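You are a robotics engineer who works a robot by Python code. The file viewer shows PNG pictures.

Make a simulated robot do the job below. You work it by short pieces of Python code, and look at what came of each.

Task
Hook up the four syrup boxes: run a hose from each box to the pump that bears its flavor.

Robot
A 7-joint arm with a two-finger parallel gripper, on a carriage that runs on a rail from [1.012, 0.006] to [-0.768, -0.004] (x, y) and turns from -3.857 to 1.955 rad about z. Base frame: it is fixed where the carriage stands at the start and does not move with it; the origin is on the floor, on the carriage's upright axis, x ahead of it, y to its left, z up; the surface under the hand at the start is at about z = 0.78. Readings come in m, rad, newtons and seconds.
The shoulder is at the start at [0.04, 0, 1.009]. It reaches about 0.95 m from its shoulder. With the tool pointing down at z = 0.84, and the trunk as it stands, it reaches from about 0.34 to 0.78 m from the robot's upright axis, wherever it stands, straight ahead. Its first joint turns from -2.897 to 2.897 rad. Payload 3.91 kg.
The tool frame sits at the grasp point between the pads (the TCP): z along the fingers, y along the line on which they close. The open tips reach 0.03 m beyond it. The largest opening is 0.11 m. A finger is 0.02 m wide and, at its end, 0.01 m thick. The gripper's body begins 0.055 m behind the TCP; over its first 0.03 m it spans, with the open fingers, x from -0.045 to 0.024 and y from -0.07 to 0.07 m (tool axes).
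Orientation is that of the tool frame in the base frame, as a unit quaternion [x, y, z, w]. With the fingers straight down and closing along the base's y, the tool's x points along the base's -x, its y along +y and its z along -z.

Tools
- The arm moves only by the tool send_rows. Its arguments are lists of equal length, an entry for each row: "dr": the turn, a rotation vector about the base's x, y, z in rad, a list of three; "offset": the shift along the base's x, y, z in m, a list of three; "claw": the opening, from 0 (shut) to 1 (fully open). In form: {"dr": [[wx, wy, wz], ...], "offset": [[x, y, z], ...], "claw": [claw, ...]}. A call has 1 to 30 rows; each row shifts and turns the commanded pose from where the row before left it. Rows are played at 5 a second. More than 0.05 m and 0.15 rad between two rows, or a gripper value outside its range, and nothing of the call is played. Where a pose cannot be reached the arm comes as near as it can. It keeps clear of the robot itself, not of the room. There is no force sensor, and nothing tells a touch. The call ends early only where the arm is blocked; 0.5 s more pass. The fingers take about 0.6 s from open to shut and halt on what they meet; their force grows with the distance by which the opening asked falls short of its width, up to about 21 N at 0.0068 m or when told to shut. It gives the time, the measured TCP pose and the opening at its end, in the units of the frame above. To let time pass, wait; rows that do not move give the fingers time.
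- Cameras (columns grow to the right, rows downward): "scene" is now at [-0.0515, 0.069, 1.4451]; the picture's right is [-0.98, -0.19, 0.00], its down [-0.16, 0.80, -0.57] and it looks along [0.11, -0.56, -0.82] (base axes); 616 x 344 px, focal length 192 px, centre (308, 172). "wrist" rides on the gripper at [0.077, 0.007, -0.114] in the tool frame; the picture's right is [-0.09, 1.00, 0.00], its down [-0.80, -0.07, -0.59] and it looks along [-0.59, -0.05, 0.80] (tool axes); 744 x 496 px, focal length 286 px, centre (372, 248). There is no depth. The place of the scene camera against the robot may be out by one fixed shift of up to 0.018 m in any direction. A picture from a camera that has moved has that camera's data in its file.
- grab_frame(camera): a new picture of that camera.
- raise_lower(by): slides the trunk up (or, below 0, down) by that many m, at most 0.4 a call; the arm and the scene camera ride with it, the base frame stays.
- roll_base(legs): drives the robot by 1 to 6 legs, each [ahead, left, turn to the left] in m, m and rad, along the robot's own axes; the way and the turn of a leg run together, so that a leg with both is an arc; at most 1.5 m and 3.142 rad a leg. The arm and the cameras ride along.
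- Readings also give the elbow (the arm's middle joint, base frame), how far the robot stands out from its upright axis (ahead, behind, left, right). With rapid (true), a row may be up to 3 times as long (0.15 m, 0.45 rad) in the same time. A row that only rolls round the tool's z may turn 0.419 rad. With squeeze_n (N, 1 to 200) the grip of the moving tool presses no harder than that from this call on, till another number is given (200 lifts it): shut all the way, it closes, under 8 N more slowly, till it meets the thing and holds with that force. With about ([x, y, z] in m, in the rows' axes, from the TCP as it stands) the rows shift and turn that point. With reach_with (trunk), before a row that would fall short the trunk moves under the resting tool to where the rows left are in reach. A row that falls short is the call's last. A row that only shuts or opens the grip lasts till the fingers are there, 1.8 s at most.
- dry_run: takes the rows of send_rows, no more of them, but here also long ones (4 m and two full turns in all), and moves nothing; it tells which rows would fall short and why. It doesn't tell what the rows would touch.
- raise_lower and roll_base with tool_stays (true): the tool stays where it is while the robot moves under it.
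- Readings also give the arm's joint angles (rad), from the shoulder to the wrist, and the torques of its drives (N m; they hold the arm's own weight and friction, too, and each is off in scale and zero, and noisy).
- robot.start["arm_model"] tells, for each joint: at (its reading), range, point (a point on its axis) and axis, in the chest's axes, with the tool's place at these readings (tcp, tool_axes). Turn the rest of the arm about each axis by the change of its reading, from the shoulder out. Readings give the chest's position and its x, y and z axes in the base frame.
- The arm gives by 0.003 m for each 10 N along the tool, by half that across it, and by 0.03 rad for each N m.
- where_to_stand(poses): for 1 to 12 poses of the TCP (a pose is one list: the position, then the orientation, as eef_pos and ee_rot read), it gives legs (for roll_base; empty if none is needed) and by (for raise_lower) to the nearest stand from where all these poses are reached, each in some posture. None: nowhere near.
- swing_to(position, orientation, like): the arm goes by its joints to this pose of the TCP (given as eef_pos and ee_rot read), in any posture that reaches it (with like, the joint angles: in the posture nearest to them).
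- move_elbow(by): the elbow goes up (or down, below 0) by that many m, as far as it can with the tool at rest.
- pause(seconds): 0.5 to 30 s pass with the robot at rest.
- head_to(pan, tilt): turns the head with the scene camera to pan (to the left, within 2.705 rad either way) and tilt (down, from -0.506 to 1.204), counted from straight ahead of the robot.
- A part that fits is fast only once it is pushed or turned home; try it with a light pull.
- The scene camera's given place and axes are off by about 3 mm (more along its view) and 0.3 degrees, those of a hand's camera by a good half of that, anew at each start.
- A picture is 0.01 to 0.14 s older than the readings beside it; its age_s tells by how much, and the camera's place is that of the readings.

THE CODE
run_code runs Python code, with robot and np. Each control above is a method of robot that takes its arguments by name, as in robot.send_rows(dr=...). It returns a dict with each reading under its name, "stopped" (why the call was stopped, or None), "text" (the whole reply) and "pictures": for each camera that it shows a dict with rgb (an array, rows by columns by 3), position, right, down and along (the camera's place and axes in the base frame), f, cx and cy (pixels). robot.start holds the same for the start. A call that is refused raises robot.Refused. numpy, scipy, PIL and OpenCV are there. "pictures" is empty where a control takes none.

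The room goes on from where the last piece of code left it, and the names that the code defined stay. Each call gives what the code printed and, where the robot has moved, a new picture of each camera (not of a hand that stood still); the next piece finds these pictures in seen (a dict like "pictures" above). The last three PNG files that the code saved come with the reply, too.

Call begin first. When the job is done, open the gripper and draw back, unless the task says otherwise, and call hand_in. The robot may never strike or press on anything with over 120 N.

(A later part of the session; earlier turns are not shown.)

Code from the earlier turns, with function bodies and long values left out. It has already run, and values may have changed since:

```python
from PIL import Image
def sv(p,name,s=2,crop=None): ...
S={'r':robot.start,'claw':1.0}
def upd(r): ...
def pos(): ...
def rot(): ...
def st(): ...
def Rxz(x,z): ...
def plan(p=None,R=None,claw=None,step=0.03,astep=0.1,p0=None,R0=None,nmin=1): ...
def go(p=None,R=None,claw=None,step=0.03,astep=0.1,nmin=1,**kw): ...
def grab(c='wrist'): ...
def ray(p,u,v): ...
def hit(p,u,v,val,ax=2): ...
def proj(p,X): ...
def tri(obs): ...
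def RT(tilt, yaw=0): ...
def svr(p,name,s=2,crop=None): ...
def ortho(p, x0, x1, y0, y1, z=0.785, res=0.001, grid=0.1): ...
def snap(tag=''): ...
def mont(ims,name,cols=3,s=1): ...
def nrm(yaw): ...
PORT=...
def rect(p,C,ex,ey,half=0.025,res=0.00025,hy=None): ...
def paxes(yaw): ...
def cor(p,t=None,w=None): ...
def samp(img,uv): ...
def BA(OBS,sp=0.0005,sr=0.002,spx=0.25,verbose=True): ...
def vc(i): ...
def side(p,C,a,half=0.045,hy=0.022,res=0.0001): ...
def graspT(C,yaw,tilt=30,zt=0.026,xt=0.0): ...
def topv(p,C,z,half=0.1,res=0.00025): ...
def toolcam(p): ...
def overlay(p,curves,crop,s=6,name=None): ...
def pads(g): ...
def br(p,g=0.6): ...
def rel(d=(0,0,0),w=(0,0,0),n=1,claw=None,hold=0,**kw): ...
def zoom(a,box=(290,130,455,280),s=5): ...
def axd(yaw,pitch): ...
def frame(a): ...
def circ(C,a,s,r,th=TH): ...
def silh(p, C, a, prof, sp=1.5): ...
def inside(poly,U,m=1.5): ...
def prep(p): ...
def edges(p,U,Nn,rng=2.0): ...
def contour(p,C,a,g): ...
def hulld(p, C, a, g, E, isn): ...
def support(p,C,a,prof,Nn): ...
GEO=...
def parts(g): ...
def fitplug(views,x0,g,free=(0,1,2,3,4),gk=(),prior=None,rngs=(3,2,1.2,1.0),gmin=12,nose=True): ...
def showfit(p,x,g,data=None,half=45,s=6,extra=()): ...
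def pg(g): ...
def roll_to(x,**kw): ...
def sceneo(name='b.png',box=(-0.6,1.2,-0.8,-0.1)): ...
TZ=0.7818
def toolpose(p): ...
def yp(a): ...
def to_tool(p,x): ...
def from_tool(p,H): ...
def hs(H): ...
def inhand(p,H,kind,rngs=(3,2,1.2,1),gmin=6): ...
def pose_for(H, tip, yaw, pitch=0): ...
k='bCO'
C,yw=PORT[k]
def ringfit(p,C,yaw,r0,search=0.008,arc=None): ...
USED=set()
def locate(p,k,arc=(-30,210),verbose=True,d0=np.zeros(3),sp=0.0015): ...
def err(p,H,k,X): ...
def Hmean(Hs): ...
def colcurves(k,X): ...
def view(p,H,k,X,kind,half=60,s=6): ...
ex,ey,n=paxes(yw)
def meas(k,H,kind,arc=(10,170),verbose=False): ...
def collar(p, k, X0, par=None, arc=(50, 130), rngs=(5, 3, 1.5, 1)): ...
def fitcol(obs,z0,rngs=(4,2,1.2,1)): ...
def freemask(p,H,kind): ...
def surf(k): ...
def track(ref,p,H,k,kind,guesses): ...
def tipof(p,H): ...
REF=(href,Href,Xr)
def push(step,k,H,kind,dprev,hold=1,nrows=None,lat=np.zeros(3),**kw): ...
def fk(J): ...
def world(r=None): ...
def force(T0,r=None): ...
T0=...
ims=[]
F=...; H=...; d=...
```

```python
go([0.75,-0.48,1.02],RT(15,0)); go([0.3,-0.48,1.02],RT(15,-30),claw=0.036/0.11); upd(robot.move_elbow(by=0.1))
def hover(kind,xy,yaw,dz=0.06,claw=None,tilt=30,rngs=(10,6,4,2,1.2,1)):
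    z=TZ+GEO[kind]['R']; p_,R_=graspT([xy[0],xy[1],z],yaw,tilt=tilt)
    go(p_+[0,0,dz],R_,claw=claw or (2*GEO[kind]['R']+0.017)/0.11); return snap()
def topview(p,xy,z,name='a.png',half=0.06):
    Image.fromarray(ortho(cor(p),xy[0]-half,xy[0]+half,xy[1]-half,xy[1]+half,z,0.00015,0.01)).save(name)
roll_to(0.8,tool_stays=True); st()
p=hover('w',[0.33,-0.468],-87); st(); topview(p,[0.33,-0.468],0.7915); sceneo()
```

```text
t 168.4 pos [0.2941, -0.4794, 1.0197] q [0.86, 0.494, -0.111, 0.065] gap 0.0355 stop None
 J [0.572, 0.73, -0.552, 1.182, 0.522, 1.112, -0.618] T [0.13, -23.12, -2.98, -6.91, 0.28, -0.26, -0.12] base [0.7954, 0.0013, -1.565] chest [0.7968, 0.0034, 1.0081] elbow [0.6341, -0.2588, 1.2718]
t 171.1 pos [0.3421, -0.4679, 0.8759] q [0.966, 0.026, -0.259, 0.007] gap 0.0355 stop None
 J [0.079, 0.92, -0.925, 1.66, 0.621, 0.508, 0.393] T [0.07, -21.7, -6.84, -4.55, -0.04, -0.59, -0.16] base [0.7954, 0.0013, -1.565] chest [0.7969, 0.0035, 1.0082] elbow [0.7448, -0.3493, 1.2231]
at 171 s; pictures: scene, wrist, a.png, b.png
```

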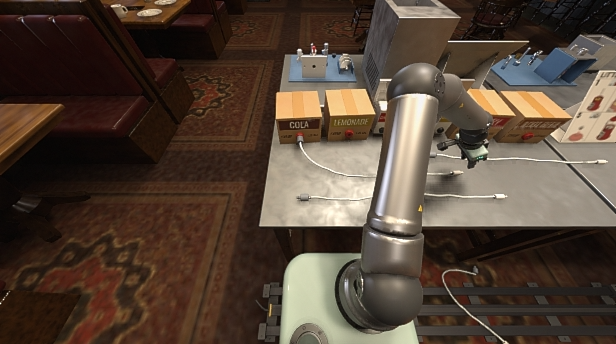

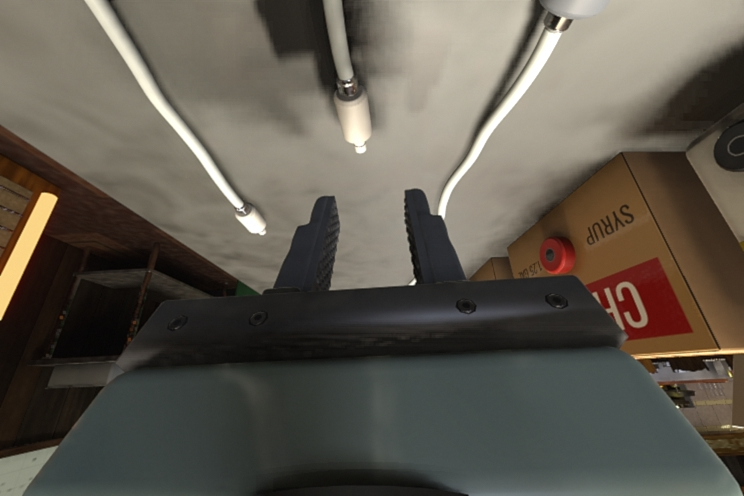

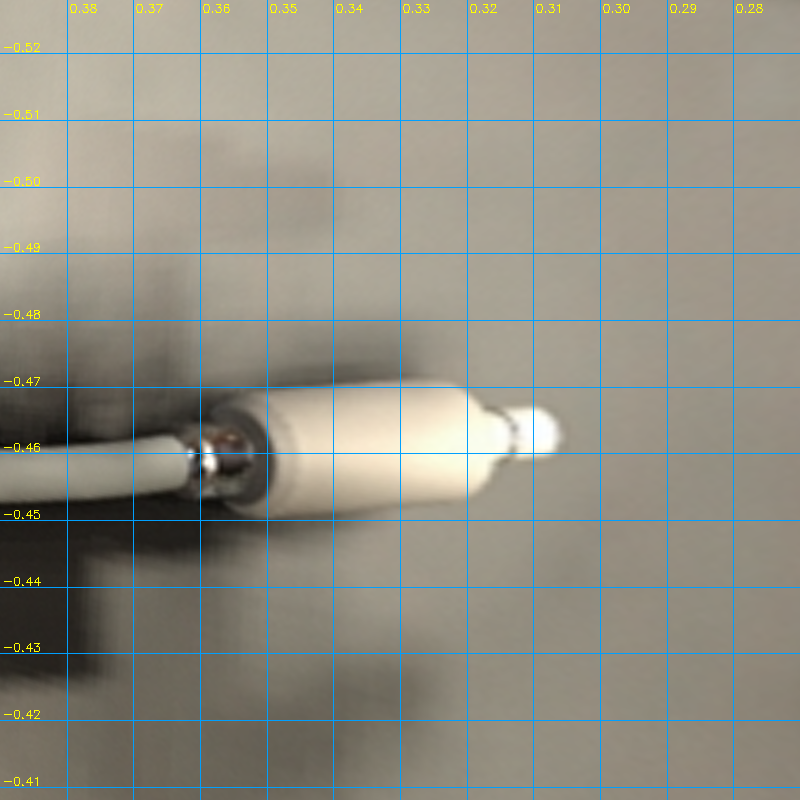

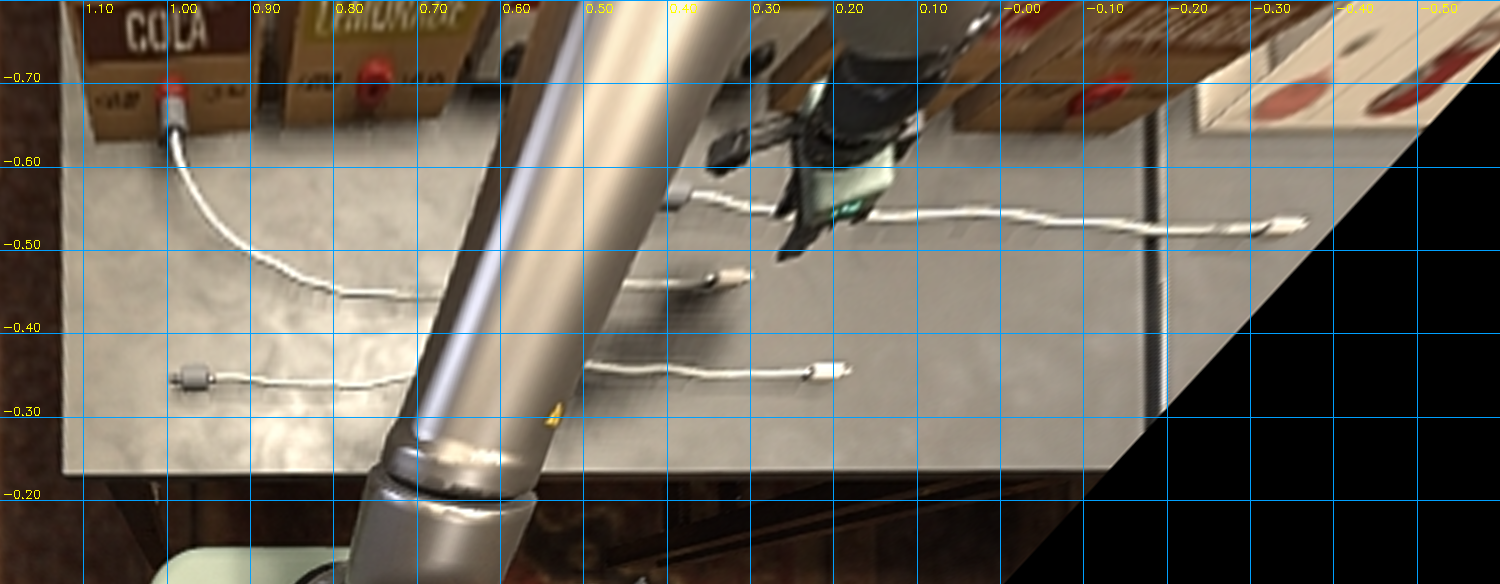

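```python
ZT={'w':0.0255,'g':0.0225}
def find(p,kind,xy,yaw,z=None):
    z=TZ+GEO[kind]['R'] if z is None else z
    x,_,sd,rm,data=fitplug([cor(p)],[xy[0],xy[1],z,yaw,0],GEO[kind],free=(0,1,3),rngs=(6,4,2,1.2),gmin=6)
    x2,_,sd,rm,data=fitplug([cor(p)],x,GEO[kind],gmin=6,rngs=(2,1.2,1)); print('found',x,x2,'rm %.2f'%rm)
    return x2,showfit(cor(p),x2,GEO[kind],data)
def descend(kind,x,tilt=30):
    x=x.copy(); x[2]=max(x[2],TZ+GEO[kind]['R']-0.001) if abs(x[2]-TZ-GEO[kind]['R'])>0.003 else TZ+GEO[kind]['R']-0.0005
    p_,R_=graspT(x[:3]-0.002*nrm(x[3]),x[3],tilt=tilt,zt=ZT[kind]); go(p_+[0,0,0.003],R_,step=0.012); h=snap()
    H,rm,i1=inhand(h,to_tool(h,x),kind,rngs=(6,4,2,1.2,1)); print('open',hs(H),'rm %.2f'%rm)
    want=np.array([0,0,ZT[kind]])+0.002*H[1]; dd=toolpose(h)[1].apply(H[0]-want); print('adjust',dd*1e3)
    if np.linalg.norm(dd)<0.007 and rm<0.25:
        rel(dd,n=1,hold=1); h=snap(); H,rm,i1=inhand(h,(want,H[1]),kind,rngs=(4,2,1.2,1)); print('open',hs(H),'rm %.2f'%rm)
    return H,i1
def close_lift(kind,H,dz=0.04):
    rel(claw=0,hold=3); h=snap(); H2,rm,i2=inhand(h,H,kind,rngs=(5,3,2,1.2,1)); print('shut',hs(H2),'rm %.2f'%rm,'gap',S['r']['finger_gap'])
    rel([0,0,dz],n=3); h=snap(); H3,rm,i3=inhand(h,H2,kind); print('lift',hs(H3),'rm %.2f'%rm)
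    return H3,[i2,i3]
x,i0=find(p,'w',[0.3395,-0.461],-86); H,i1=descend('w',x); H,ii=close_lift('w',H); mont([i0,i1]+ii,'a.png',2)
```

```text
found [  0.3391  -0.4608   0.7913 -85.4759   0.    ] [  0.3365  -0.4608   0.7885 -85.1385   0.7211] rm 0.11
open C(mm) [-0.37  1.38 25.76] tilt 30.21 side 0.20 tip [-26.29   1.48  40.86] rm 0.09
adjust [ 1.6594 -1.2375 -0.0387]
open C(mm) [-1.16 -0.31 25.92] tilt 30.27 side 0.11 tip [-27.07  -0.26  41.04] rm 0.09
shut C(mm) [-2.43  0.01 26.84] tilt 30.22 side 1.29 tip [-28.35   0.68  41.93] rm 0.10 gap 0.0177
lift C(mm) [-1.85  0.12 25.99] tilt 30.29 side 1.37 tip [-27.75   0.83  41.11] rm 0.18
at 176 s; pictures: scene, wrist, a.png
```

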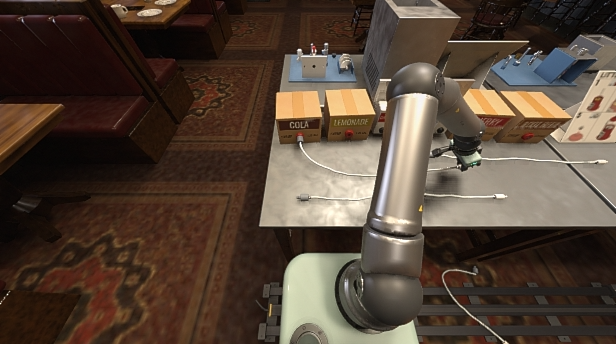

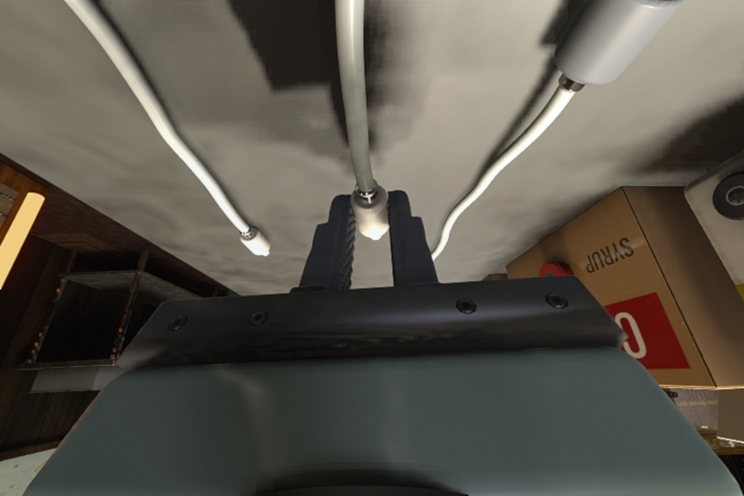

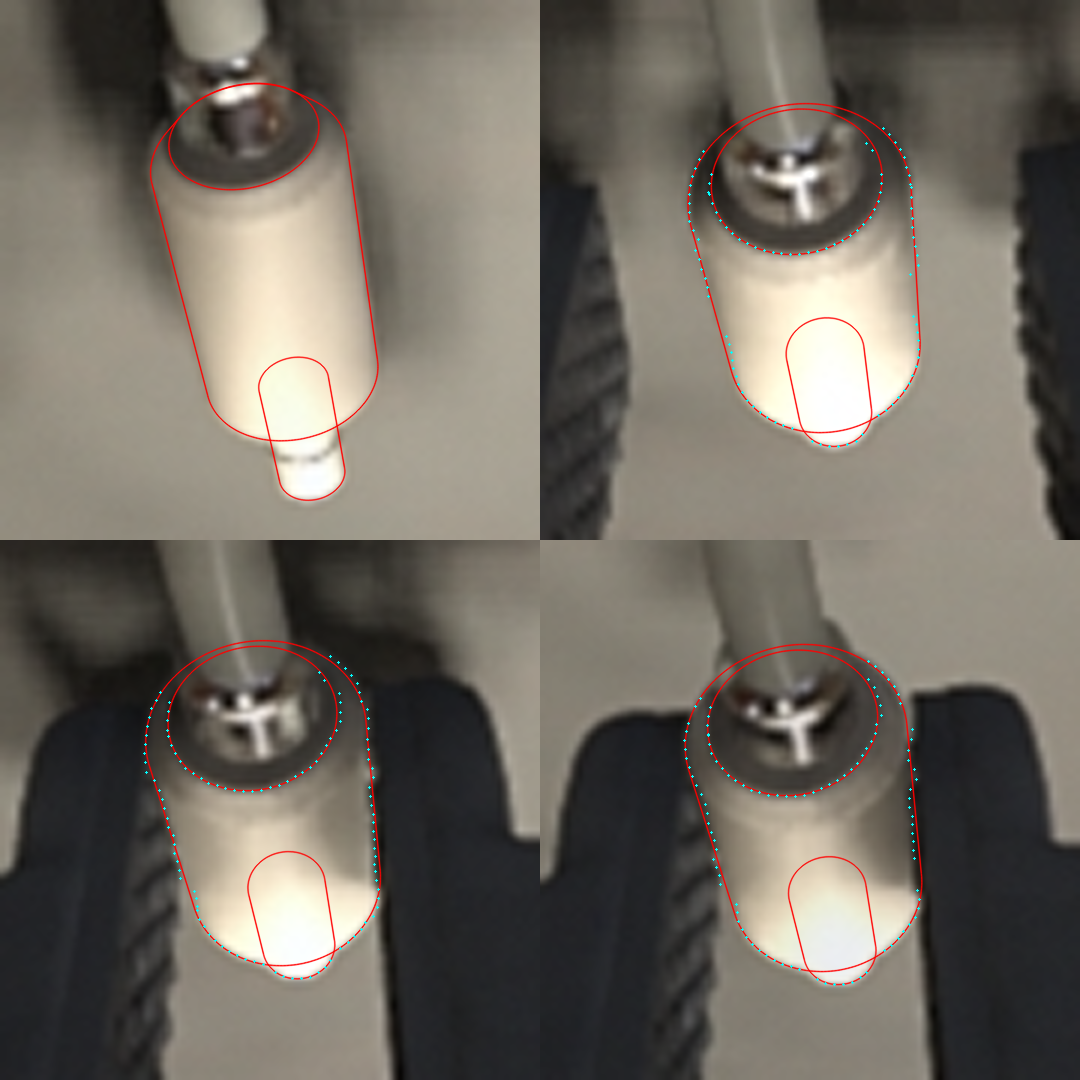

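```python
k='pCO'; C,yw=PORT[k]; ex,ey,n=paxes(yw); H_l=H
p_,R_=pose_for(H,[0.43,-0.57,0.855],-45); go(p_,R_,step=0.015,astep=0.07)
p_,R_=pose_for(H,C-0.04*n+[0,0,0.01],yw); go(p_,R_,step=0.015,astep=0.07)
p_,R_=pose_for(H,C-0.025*n,yw); go(p_,R_,step=0.008); st(); sceneo()
h,H,X,d=meas(k,H,'w',arc=(-30,210),verbose=True)
Image.fromarray(view(h,H,k,X,'w',s=7)).save('a.png')
```

```text
t 181.8 pos [0.5217, -0.5965, 0.8524] q [0.689, 0.676, -0.186, 0.184] gap 0.0177 stop None
 J [0.747, 0.71, 0.274, 1.744, 0.363, 0.267, -0.885] T [0.63, -22.6, 2.46, -5.44, 0.26, -0.46, -0.13] base [0.7954, 0.0013, -1.565] chest [0.797, 0.0035, 1.0085] elbow [0.6161, -0.2445, 1.2748]
  ring pCH [0.23 0.   0.04] r 4.82 q 1.00 True
  ring pCO [0.26 0.   0.12] r 4.81 q 1.00 True
  ring pRB [0.51 0.   0.15] r 4.80 q 1.00 True
  ring pLE [0.79 0.   0.37] r 4.69 q 1.00 True
C(mm) [-1.52  0.17 25.23] tilt 30.39 side 0.40 tip [-27.4    0.38  40.4 ] rm 0.11 X off [ 0.26 -0.12  0.07] ['pCH', 'pCO', 'pRB', 'pLE'] eef [0.5217, -0.5965, 0.8524]
  port-tip: along 25.08 side -0.39 up 0.86 mm; yaw err 0.84 pitch -0.04
at 182 s; pictures: scene, wrist, b.png, a.png
```

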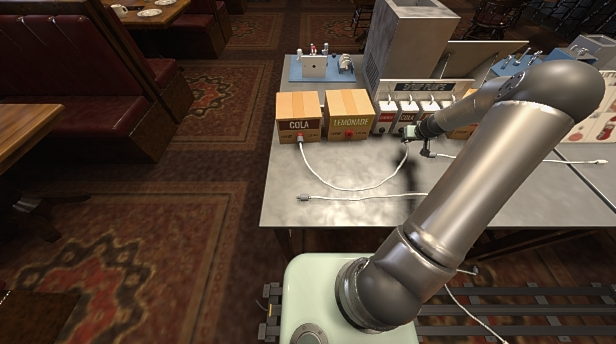

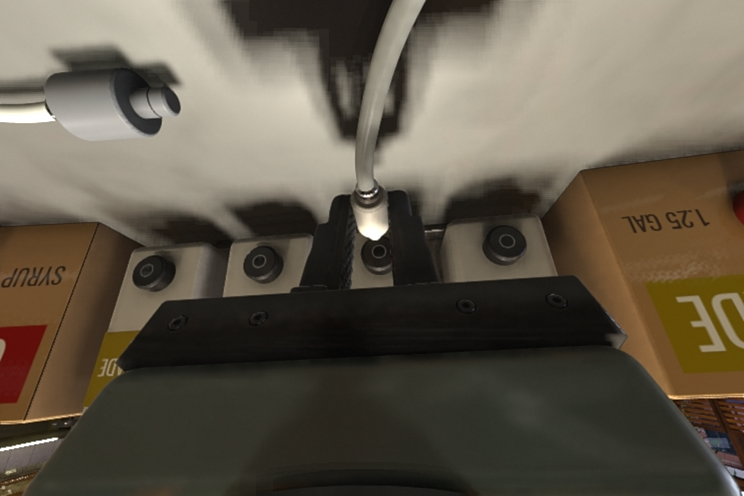

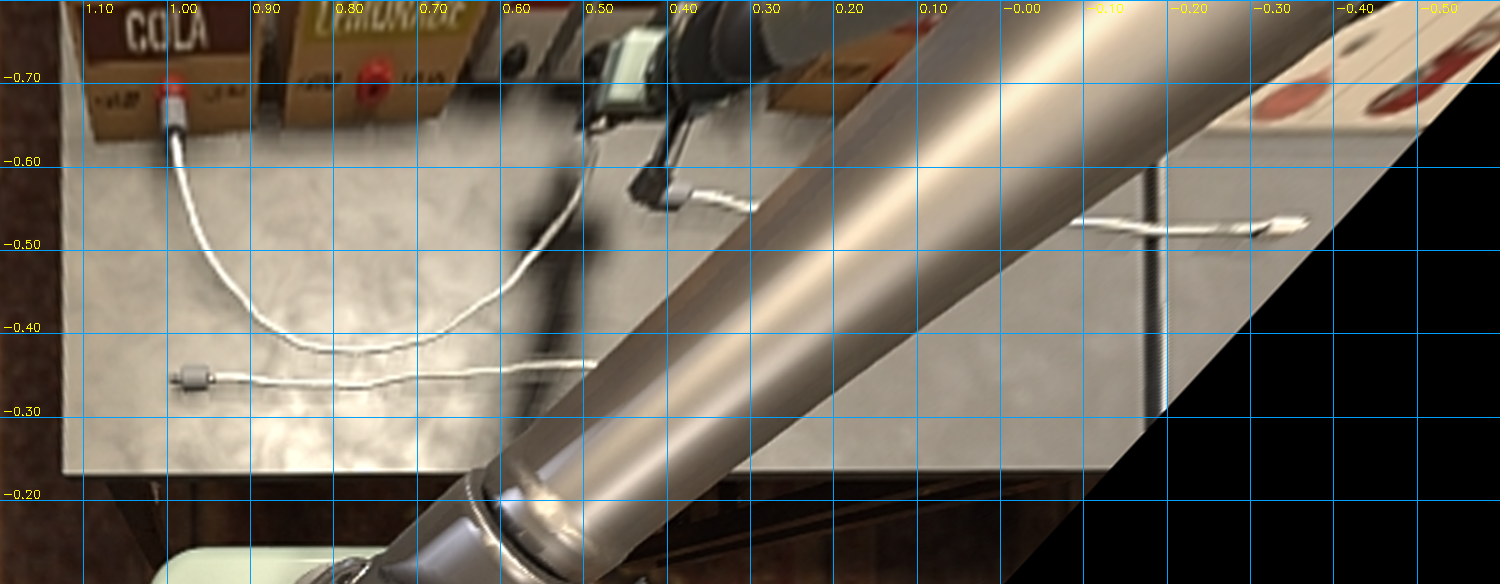

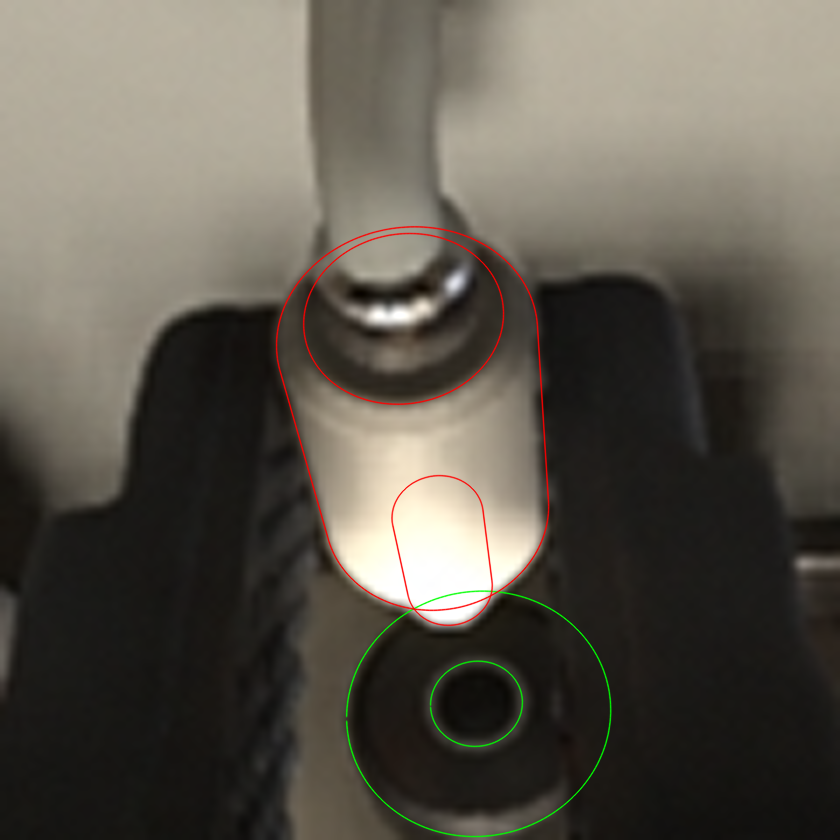

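```python
def latof(d,n): return d-(d@n)*n
def align(k,H,kind,d):
    global REF,T0
    ex,ey,n=paxes(PORT[k][1]); Ts=[S['r']['joint torques']]
    rel(d-0.015*n,n=3,hold=1); h,H,X,d=meas(k,H,kind,arc=(0,180)); Ts.append(S['r']['joint torques'])
    REF=(h,H,X); ims=[view(h,H,k,X,kind,half=50,s=5)]
    h,H,X,d,im=push(d@n-0.005,k,H,kind,d,lat=latof(d,n)); Ts.append(S['r']['joint torques'])
    h,H,X,d,im=push(d@n-0.0025,k,H,kind,d,lat=latof(d,n)); Ts.append(S['r']['joint torques'])
    for i in range(3):
        if np.linalg.norm(latof(d,n))<0.0004: break
        h,H,X,d,im=push(0.0,k,H,kind,d,lat=latof(d,n)); Ts.append(S['r']['joint torques'])
    T0=np.mean(Ts,0); ims.append(view(h,H,k,X,kind,half=50,s=5)); mont(ims,'a.png',2)
    return h,H,X,d
h,H,X,d=align(k,H,'w',d)
```

```text
C(mm) [-1.44  0.24 25.08] tilt 30.37 side 0.21 tip [-27.32   0.35  40.25] rm 0.12 X off [-0.32  1.25  0.22] ['pCH', 'pCO', 'pRB', 'pLE'] eef [0.5206, -0.6073, 0.8524]
  port-tip: along 14.91 side -0.22 up 0.24 mm; yaw err 1.06 pitch -0.06
step 9.9 C(mm) [-1.05  0.22 24.47] tilt 30.54 side 0.28 tip [-26.89   0.37  39.71] rm 0.11 [0.04, 0.05, 0.08] eef [0.5207, -0.6177, 0.8528] T [-0.24, -23.49, 1.81, -5.76, 0.25, -0.43, -0.08] Xoff [1.2 1.2 0.4]
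  port-tip: along 5.10 side 0.32 up -0.48 mm; yaw err 0.93 pitch -0.22
step 2.6 C(mm) [-0.64  0.25 23.83] tilt 30.74 side 0.28 tip [-26.42   0.4   39.17] rm 0.12 [0.05, 0.06, 0.07] eef [0.5219, -0.6203, 0.8525] T [0.17, -22.89, 1.9, -6.1, 0.21, -0.42, -0.09] Xoff [-0.3  1.   0.9]
  port-tip: along 3.38 side 0.77 up -0.47 mm; yaw err 1.09 pitch -0.39
step 0.0 C(mm) [-0.82  0.25 24.13] tilt 30.69 side 0.28 tip [-26.62   0.4   39.44] rm 0.11 [0.05, 0.07, 0.09] eef [0.5203, -0.6217, 0.8527] T [0.49, -23.43, 2.44, -5.81, 0.27, -0.39, -0.14] Xoff [1.2 0.5 0.9]
  port-tip: along 2.89 side -0.75 up 0.26 mm; yaw err 0.96 pitch -0.42
step 0.0 C(mm) [-0.74  0.25 23.98] tilt 30.71 side 0.29 tip [-26.53   0.4   39.3 ] rm 0.12 [0.04, 0.05, 0.06] eef [0.5218, -0.6196, 0.8523] T [-0.14, -23.4, 1.72, -5.82, 0.26, -0.45, -0.06] Xoff [ 0.6 -0.  -0.4]
  port-tip: along 3.00 side 0.26 up 0.28 mm; yaw err 0.91 pitch -0.45
at 186 s; pictures: scene, wrist, a.png
```

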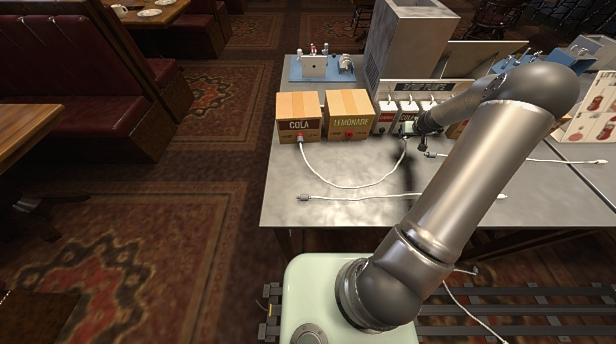

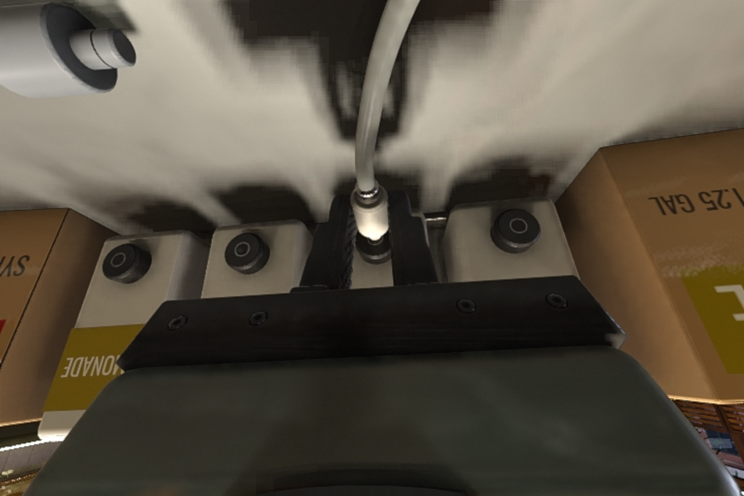

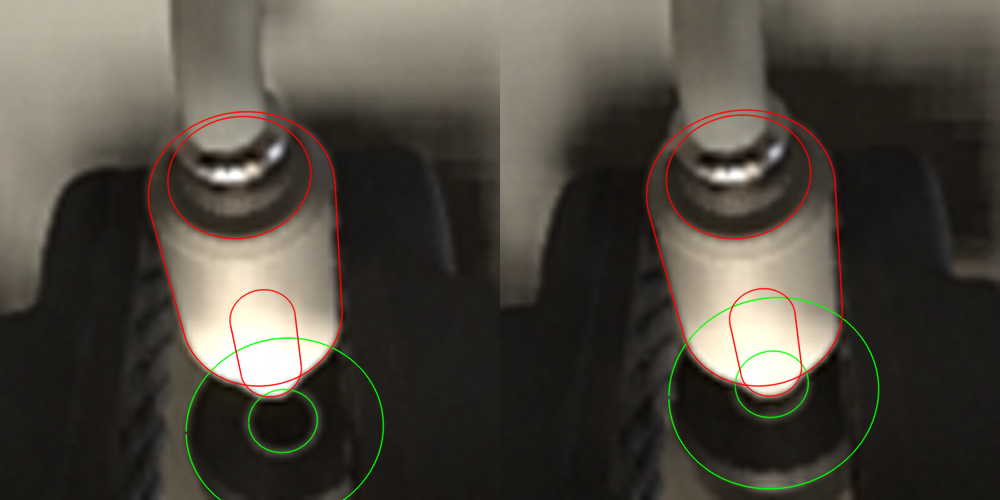

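```python
def insert(k,H,kind,d,lat0=None,fmax=15,nmax=14):
    ex,ey,n=paxes(PORT[k][1]); ims=[]; prev=None
    for i in range(nmax):
        h,H,X,d,im=push(0.0025,k,H,kind,d,lat=lat0 if (i==0 and lat0 is not None) else np.zeros(3)); F=force(T0); print('   F',F.round(1),'along %.1f'%(F@n)); ims.append(im)
        if F@n>fmax or (F@n>7 and d@n>-0.004): break
    mont(ims[-6:],'a.png',3); return h,H,X,d,F
h,H,X,d,F=insert(k,H,'w',d,lat0=latof(d,n)*0.5+[0,0,0.0005])
```

```text
step 2.5 C(mm) [-0.73  0.25 24.  ] tilt 30.75 side 0.27 tip [-26.51   0.39  39.34] rm 0.10 [0.04, 0.07, 0.08] eef [0.5215, -0.6226, 0.8519] T [0.16, -22.78, 1.87, -6.02, 0.22, -0.47, -0.1] Xoff [-2.   0.4  0.6]
  port-tip: along 0.70 side 0.77 up -0.44 mm; yaw err 1.06 pitch -0.49
   F [-0.3 -0.4 -0.4] along 0.4
step 2.5 C(mm) [-0.28  0.3  23.49] tilt 31.38 side 0.35 tip [-25.89   0.48  39.11] rm 0.11 [0.04, 0.08, 0.09] eef [0.521, -0.6247, 0.8532] T [-0.7, -23.64, 2.23, -6.49, 0.3, -0.81, -0.07] Xoff [-0.3  0.7  0.8]
  port-tip: along 0.19 side 0.02 up -0.41 mm; yaw err 0.91 pitch -1.10
   F [-0.2 -2.3 -0.1] along 2.3
step 2.5 C(mm) [-0.4   0.28 23.51] tilt 31.01 side 0.35 tip [-26.11   0.47  38.96] rm 0.10 [0.03, 0.08, 0.06] eef [0.5205, -0.6273, 0.8551] T [-0.22, -22.65, 2.34, -7.12, 0.32, -0.88, -0.09] Xoff [0.8 1.  0.4]
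  port-tip: along -3.16 side 0.28 up -1.17 mm; yaw err 0.87 pitch -0.63
   F [-0.9 -3.4 -1.1] along 3.4
step 2.5 C(mm) [-0.62  0.23 23.84] tilt 30.85 side 0.32 tip [-26.37   0.4   39.22] rm 0.10 [0.04, 0.12, 0.12] eef [0.5219, -0.6298, 0.854] T [-0.3, -22.14, 2.38, -6.51, 0.31, -0.74, -0.09] Xoff [-0.3  0.2 -0.4]
  port-tip: along -5.86 side 0.29 up -0.95 mm; yaw err 1.02 pitch -0.50
   F [-0.6 -3.2 -1.9] along 3.1
step 2.5 C(mm) [-0.5   0.26 23.67] tilt 30.92 side 0.30 tip [-26.24   0.42  39.09] rm 0.11 [0.03, 0.09, 0.06] eef [0.5224, -0.6326, 0.8547] T [-0.86, -23.2, 2.7, -7.36, 0.38, -0.92, -0.09] Xoff [ 0.8 -0.4  0.7]
  port-tip: along -6.90 side 0.13 up -1.16 mm; yaw err 0.92 pitch -0.75
   F [-0.3 -3.9 -0.4] along 3.9
step 2.5 C(mm) [-0.54  0.26 23.74] tilt 30.92 side 0.32 tip [-26.28   0.43  39.15] rm 0.10 [0.03, 0.13, 0.1] eef [0.521, -0.6319, 0.8545] T [-0.68, -24.29, 2.74, -8.88, 0.47, -1.69, -0.04] Xoff [0.4 0.3 0.7]
  port-tip: along -8.20 side 0.16 up -1.08 mm; yaw err 0.77 pitch -0.95
   F [-1.9 -6.9  0.1] along 6.9
step 2.5 C(mm) [-0.48  0.27 23.68] tilt 30.94 side 0.33 tip [-26.21   0.44  39.1 ] rm 0.12 [0.03, 0.12, 0.08] eef [0.5205, -0.6323, 0.8539] T [-2.28, -24.31, 3.8, -10.07, 0.7, -2.02, -0.07] Xoff [-0.5  1.1 -0.4]
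  port-tip: along -9.31 side 0.20 up -1.08 mm; yaw err 0.86 pitch -1.23
   F [ -1.5 -11.   -0.6] along 11.0
step 2.5 C(mm) [-0.79  0.21 24.15] tilt 30.80 side 0.33 tip [-26.56   0.39  39.51] rm 0.12 [0.06, 0.1, 0.07] eef [0.5208, -0.6384, 0.8533] T [-1.38, -23.7, 3.54, -8.45, 0.65, -1.62, -0.12] Xoff [ 0.3  0.2 -1.3]
  port-tip: along -13.62 side 0.12 up -0.86 mm; yaw err 0.94 pitch -0.83
   F [-1.1 -8.2 -1.1] along 8.2
step 2.5 C(mm) [-0.64  0.23 23.94] tilt 30.88 side 0.32 tip [-26.39   0.4   39.34] rm 0.12 [0.06, 0.11, 0.07] eef [0.5208, -0.6386, 0.8533] T [-2.23, -24.2, 4.15, -9.47, 0.78, -1.9, -0.08] Xoff [ 0.3  0.3 -1.4]
  port-tip: along -13.61 side 0.14 up -0.94 mm; yaw err 0.91 pitch -1.02
   F [ -1.  -10.5  -0.7] along 10.5
step 2.5 C(mm) [-0.39  0.27 23.53] tilt 30.09 side 0.37 tip [-26.35   0.46  38.57] rm 0.12 [0.06, 0.11, 0.07] eef [0.5214, -0.6371, 0.8549] T [-4.5, -24.85, 5.41, -12.13, 1.06, -2.98, -0.01] Xoff [ 0.9  0.7 -0.2]
  port-tip: along -13.44 side 0.10 up -1.15 mm; yaw err 0.80 pitch -0.62
   F [ -1.6 -18.5  -1.8] along 18.5
at 191 s; pictures: scene, wrist, a.png
```

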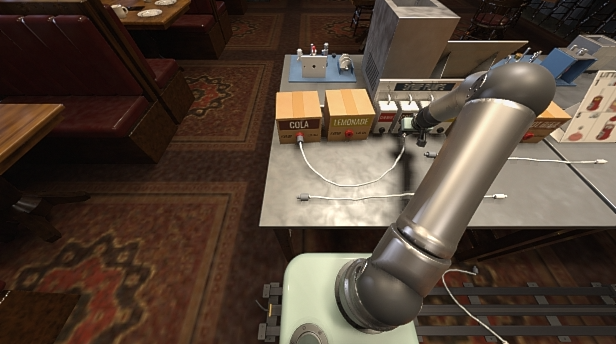

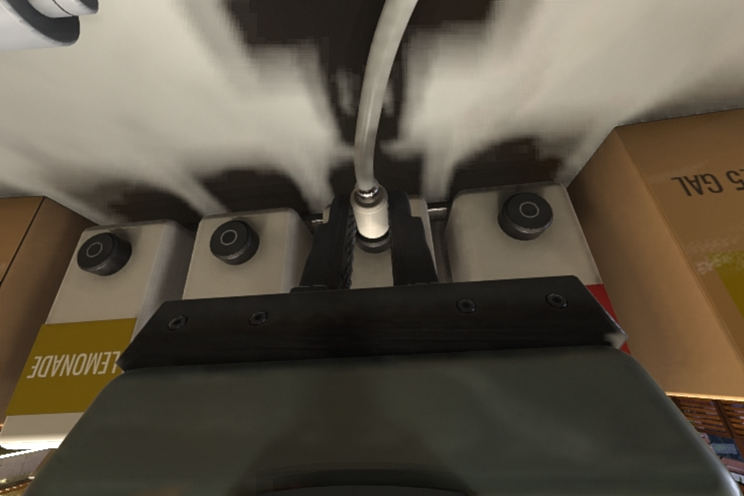

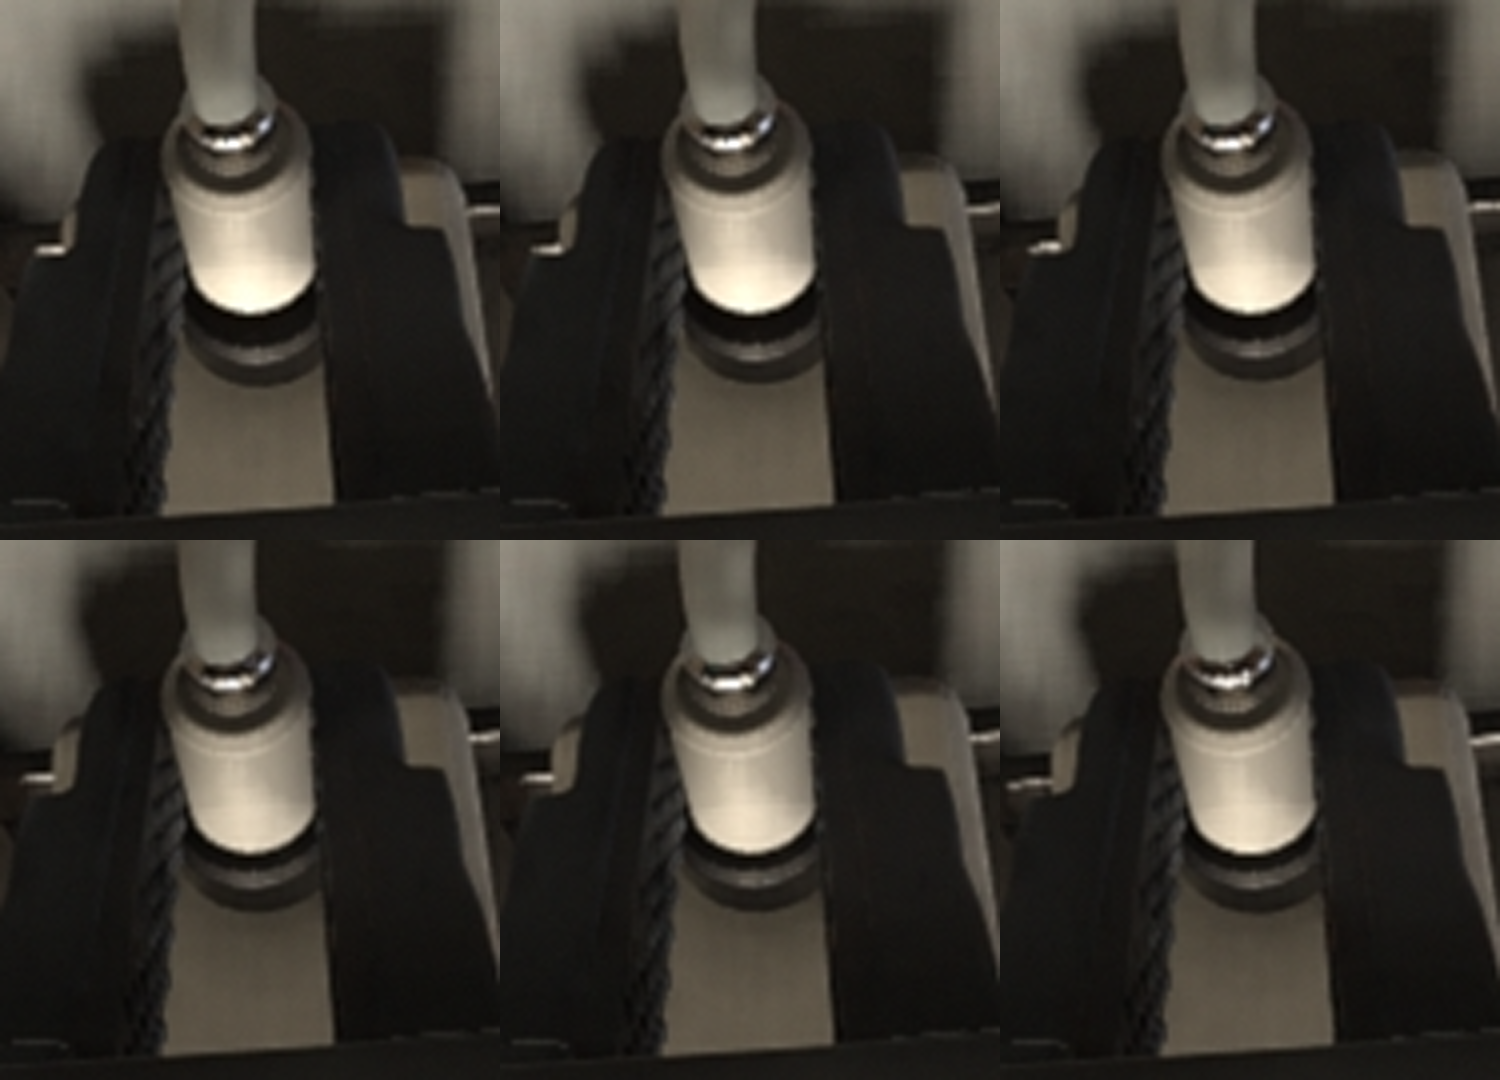

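```python
def finish(k,H,kind,d,F):
    ex,ey,n=paxes(PORT[k][1]); a0=d@n; stiff=2400.
    h,H,X,d,im=push(-(F@n)/stiff,k,H,kind,d); F=force(T0); print('   F',F.round(1))
    for i in range(3):
        h,H,X,d,im=push(-0.0015,k,H,kind,d); F=force(T0); print('   F',F.round(1))
        if F@n<-4.5: break
    held=d@n<a0+0.0012; print('held',held,'moved %.2f mm'%((d@n-a0)*1e3))
    if not held: return False,H,d
    h,H,X,d,im=push((9-F@n)/stiff,k,H,kind,d); F=force(T0); print('   F',F.round(1))
    h,H,X,d,im=push(-(F@n-1)/stiff,k,H,kind,d); F=force(T0); print('   F',F.round(1))
    rel(claw=(2*GEO[kind]['R']+0.016)/0.11,hold=2); rel(-0.02*n+np.array([0,0,0.06]),n=3); USED.add(k)
    return True,H,d
def inspect(k,kind,name='a.png'):
    o2=snap(); c=cor(o2); ex,ey,n=paxes(PORT[k][1]); x0=np.r_[PORT[k][0]-0.015*n,PORT[k][1],0]
    x,_,sd,rm,data=fitplug([c],x0,GEO[kind],nose=False,gmin=6); print('seated offset',(x-x0)*[1e3,1e3,1e3,1,1],rm)
    uv=proj(c,PORT[k][0]).astype(int); Image.fromarray(zoom(o2,(max(uv[0]-70,0),max(uv[1]-70,0),uv[0]+70,uv[1]+50),6)).save(name)
ok,H,d=finish(k,H,'w',d,F)
if ok:
    go([0.47,-0.60,0.95],RT(5,30),claw=0.8); inspect(k,'w'); st(); sceneo()
```

```text
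step -7.7 C(mm) [-0.84  0.22 24.19] tilt 29.80 side 0.31 tip [-26.87   0.38  39.1 ] rm 0.11 [0.05, 0.1, 0.08] eef [0.5205, -0.6367, 0.8541] T [0.83, -22.41, 1.87, -5.92, 0.32, -0.59, -0.1] Xoff [ 0.2  0.1 -0.3]
  port-tip: along -14.12 side 0.05 up -0.99 mm; yaw err 0.89 pitch 0.54
   F [-0.9 -0.7 -1. ]
step -1.5 C(mm) [-0.62  0.23 23.86] tilt 29.90 side 0.35 tip [-26.62   0.42  38.82] rm 0.11 [0.06, 0.1, 0.08] eef [0.5206, -0.6366, 0.854] T [0.41, -22.66, 0.88, -5.41, 0.18, -0.12, -0.03] Xoff [ 0.2  0.1 -0.2]
  port-tip: along -13.74 side 0.10 up -1.12 mm; yaw err 0.90 pitch 0.51
   F [-0.1  2.1  0. ]
step -1.5 C(mm) [-0.46  0.26 23.59] tilt 30.00 side 0.34 tip [-26.44   0.44  38.59] rm 0.11 [0.06, 0.08, 0.06] eef [0.5207, -0.6364, 0.8537] T [2.02, -21.5, 0.41, -2.88, 0.02, 0.62, -0.13] Xoff [0.8 0.1 1. ]
  port-tip: along -13.24 side -0.00 up -1.32 mm; yaw err 0.87 pitch 0.75
   F [ 0.5  7.3 -0.5]
held True moved 0.19 mm
step 6.8 C(mm) [-0.71  0.23 24.02] tilt 29.89 side 0.31 tip [-26.72   0.39  38.97] rm 0.13 [0.05, 0.1, 0.08] eef [0.5205, -0.6368, 0.8542] T [-1.7, -23.17, 2.99, -7.86, 0.55, -1.44, -0.07] Xoff [ 0.2 -0.1  0.7]
  port-tip: along -13.82 side -0.02 up -0.99 mm; yaw err 0.94 pitch 0.20
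   F [-1.  -7.6 -1.9]
step -2.7 C(mm) [-0.71  0.24 24.01] tilt 29.88 side 0.35 tip [-26.72   0.42  38.96] rm 0.12 [0.05, 0.09, 0.08] eef [0.5206, -0.6367, 0.8541] T [-0.76, -22.01, 2.39, -7.14, 0.39, -0.89, -0.11] Xoff [ 0.6  0.3 -0.3]
  port-tip: along -13.75 side -0.04 up -1.05 mm; yaw err 0.83 pitch 0.30
   F [-0.8 -4.7 -2.2]
seated offset [ 0.6118 -0.4804  2.3579 -0.1642 -0.4699] 0.018379260667400265
t 198.8 pos [0.4683, -0.5989, 0.9484] q [0.498, 0.866, -0.024, 0.038] gap 0.0875 stop None
 J [0.595, 0.782, 0.07, 1.173, 0.033, 1.141, -1.084] T [-0.14, -25.35, 0.57, -6.85, 0.24, -0.15, -0.05] base [0.7954, 0.0013, -1.565] chest [0.7963, 0.0046, 1.0104] elbow [0.6382, -0.2798, 1.252]
at 199 s; pictures: scene, wrist, a.png, b.png
```

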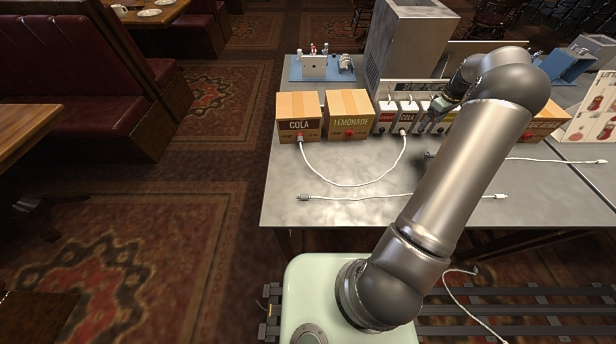

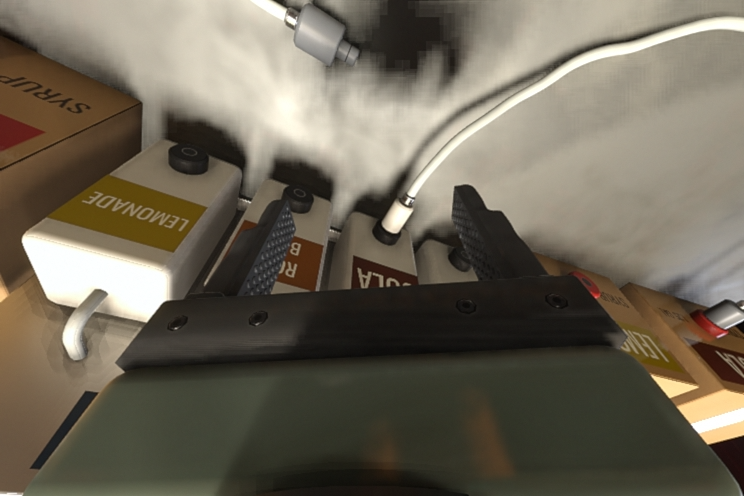

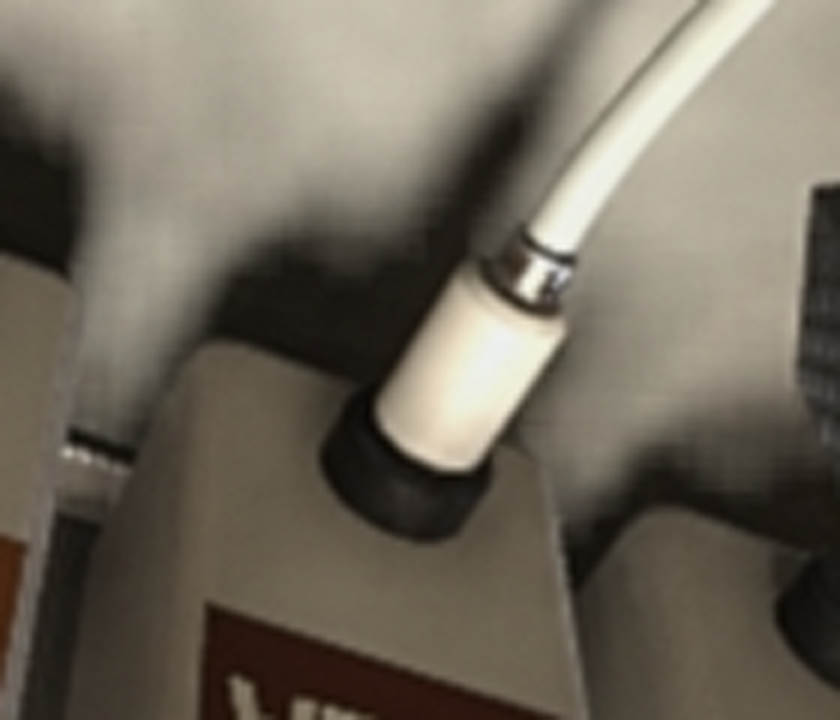

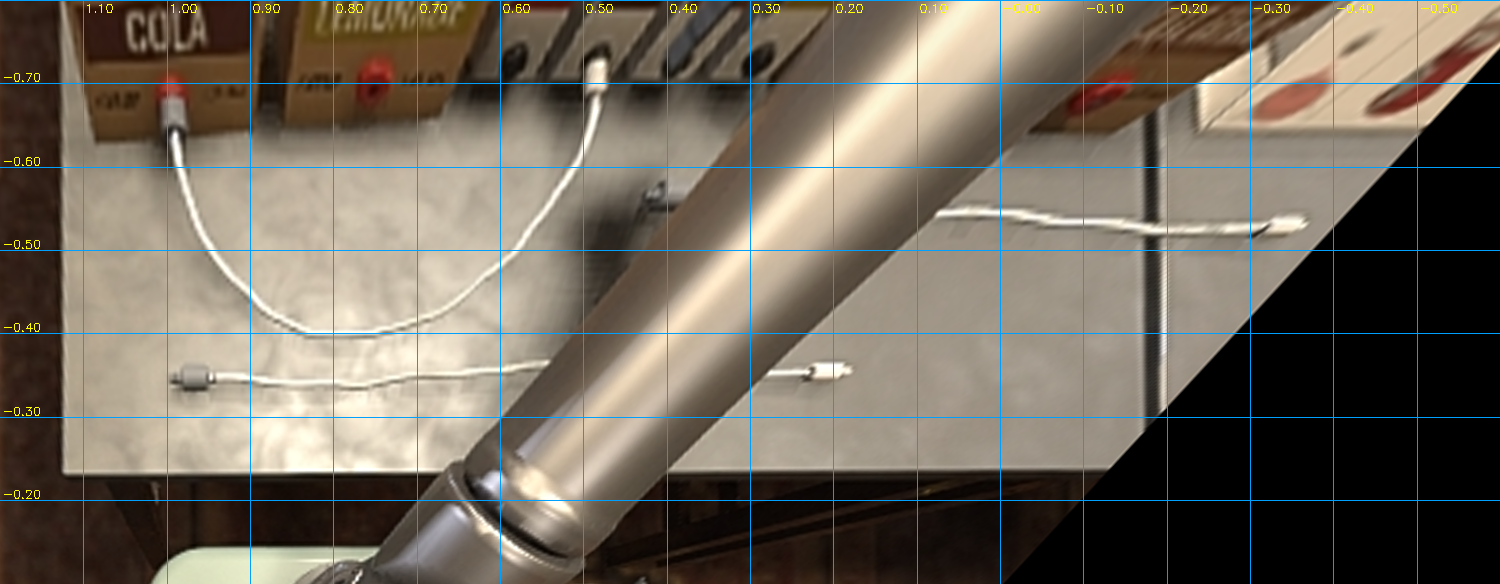

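```python
go([0.42,-0.53,0.98],RT(15,45)); roll_to(0.56,tool_stays=True); upd(robot.move_elbow(by=0.1)); st()
p=hover('g',[0.41,-0.56],90); st(); topview(p,[0.41,-0.56],0.7958)
```

```text
t 205.7 pos [0.4185, -0.5307, 0.9812] q [0.379, 0.916, -0.051, 0.119] gap 0.0875 stop None
 J [0.602, 0.379, 0.283, 1.803, 0.169, 0.864, -1.229] T [0.14, -17.24, 1.29, -6.63, 0.31, -0.11, -0.11] base [0.5601, 0.0053, -1.569] chest [0.5578, 0.0036, 1.0098] elbow [0.4684, -0.187, 1.3483]
t 208.0 pos [0.3972, -0.5615, 0.8772] q [-0.001, 0.965, 0.002, 0.261] gap 0.0452 stop None
 J [0.794, 0.817, 0.492, 1.515, 0.145, 1.096, -2.053] T [0.3, -22.87, 4.4, -5.67, 0.53, 0.28, -0.14] base [0.5601, 0.0053, -1.569] chest [0.5578, 0.0037, 1.0098] elbow [0.3584, -0.2625, 1.2458]
at 208 s; pictures: scene, wrist, a.png
```

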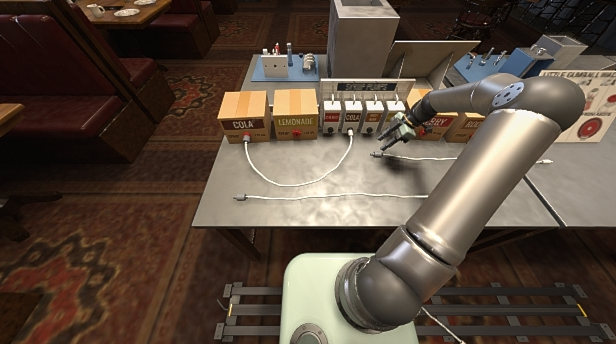

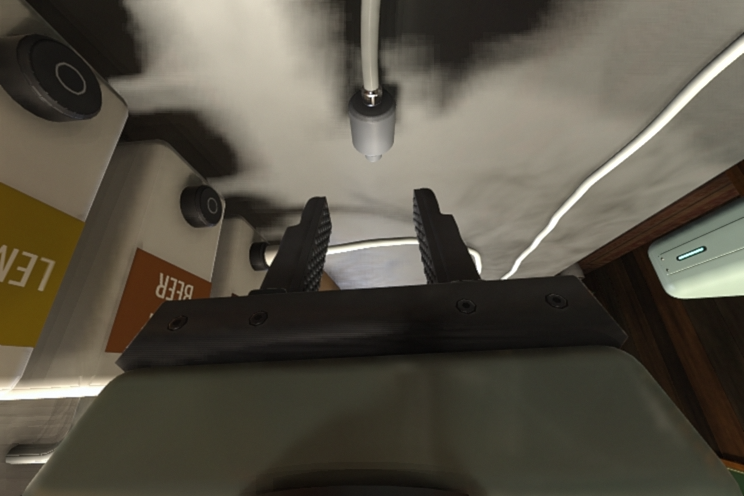

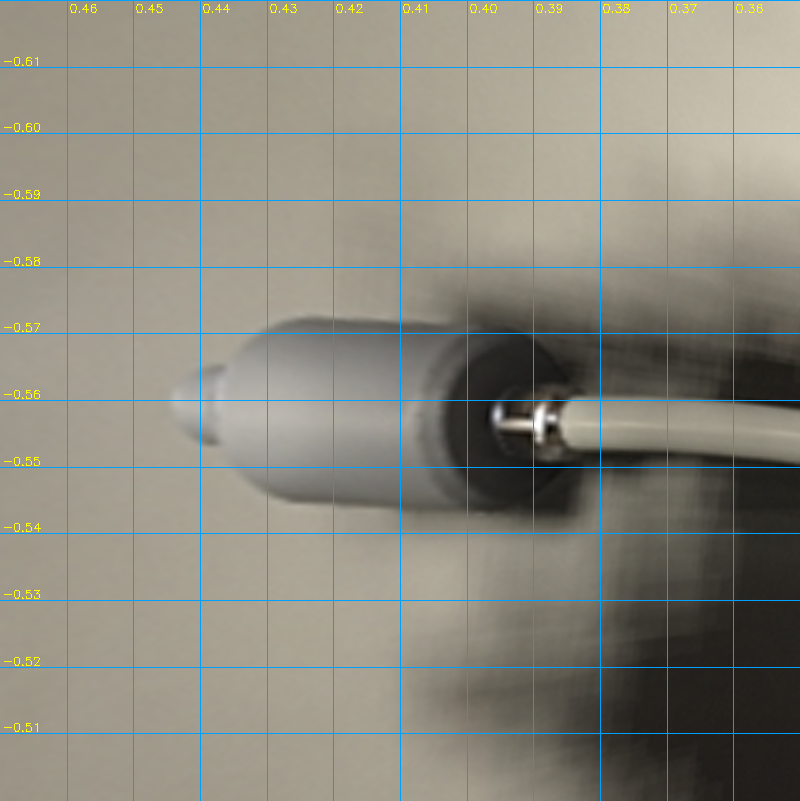

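```python
x,i0=find(p,'g',[0.4095,-0.558],87); H,i1=descend('g',x); H,ii=close_lift('g',H); mont([i0,i1]+ii,'a.png',2)
k='bCH'; C,yw=PORT[k]; ex,ey,n=paxes(yw); H_l=H
p_,R_=pose_for(H,[0.36,-0.565,0.845],45); go(p_,R_,step=0.015,astep=0.07)
p_,R_=pose_for(H,[0.27,-0.585,0.84],15); go(p_,R_,step=0.015,astep=0.07); st(); sceneo()
```

```text
found [ 0.4081 -0.5577  0.7958 86.9945  0.    ] [ 0.4087 -0.5577  0.7951 86.9597  0.1892] rm 0.06
open C(mm) [ 0.06 -0.21 26.43] tilt 29.94 side 0.18 tip [-25.93  -0.11  41.41] rm 0.06
adjust [-0.1076 -0.2184 -3.438 ]
open C(mm) [-2.56  0.01 23.48] tilt 29.85 side 0.19 tip [-28.59   0.11  38.41] rm 0.06
shut C(mm) [-2.06 -0.06 23.4 ] tilt 29.88 side 0.78 tip [-28.07   0.34  38.35] rm 0.08 gap 0.0265
lift C(mm) [-2.37  0.04 23.64] tilt 30.30 side 0.37 tip [-28.28   0.23  38.78] rm 0.07
t 216.8 pos [0.2597, -0.5422, 0.8599] q [0.59, 0.764, -0.162, 0.206] gap 0.0265 stop None
 J [0.92, 0.672, 0.318, 1.799, 0.569, 0.431, -1.442] T [0.85, -20.57, 2.78, -5.89, 0.43, -0.05, -0.15] base [0.56, 0.0053, -1.569] chest [0.5578, 0.0036, 1.0098] elbow [0.3558, -0.205, 1.2875]
at 217 s; pictures: scene, wrist, a.png, b.png
```

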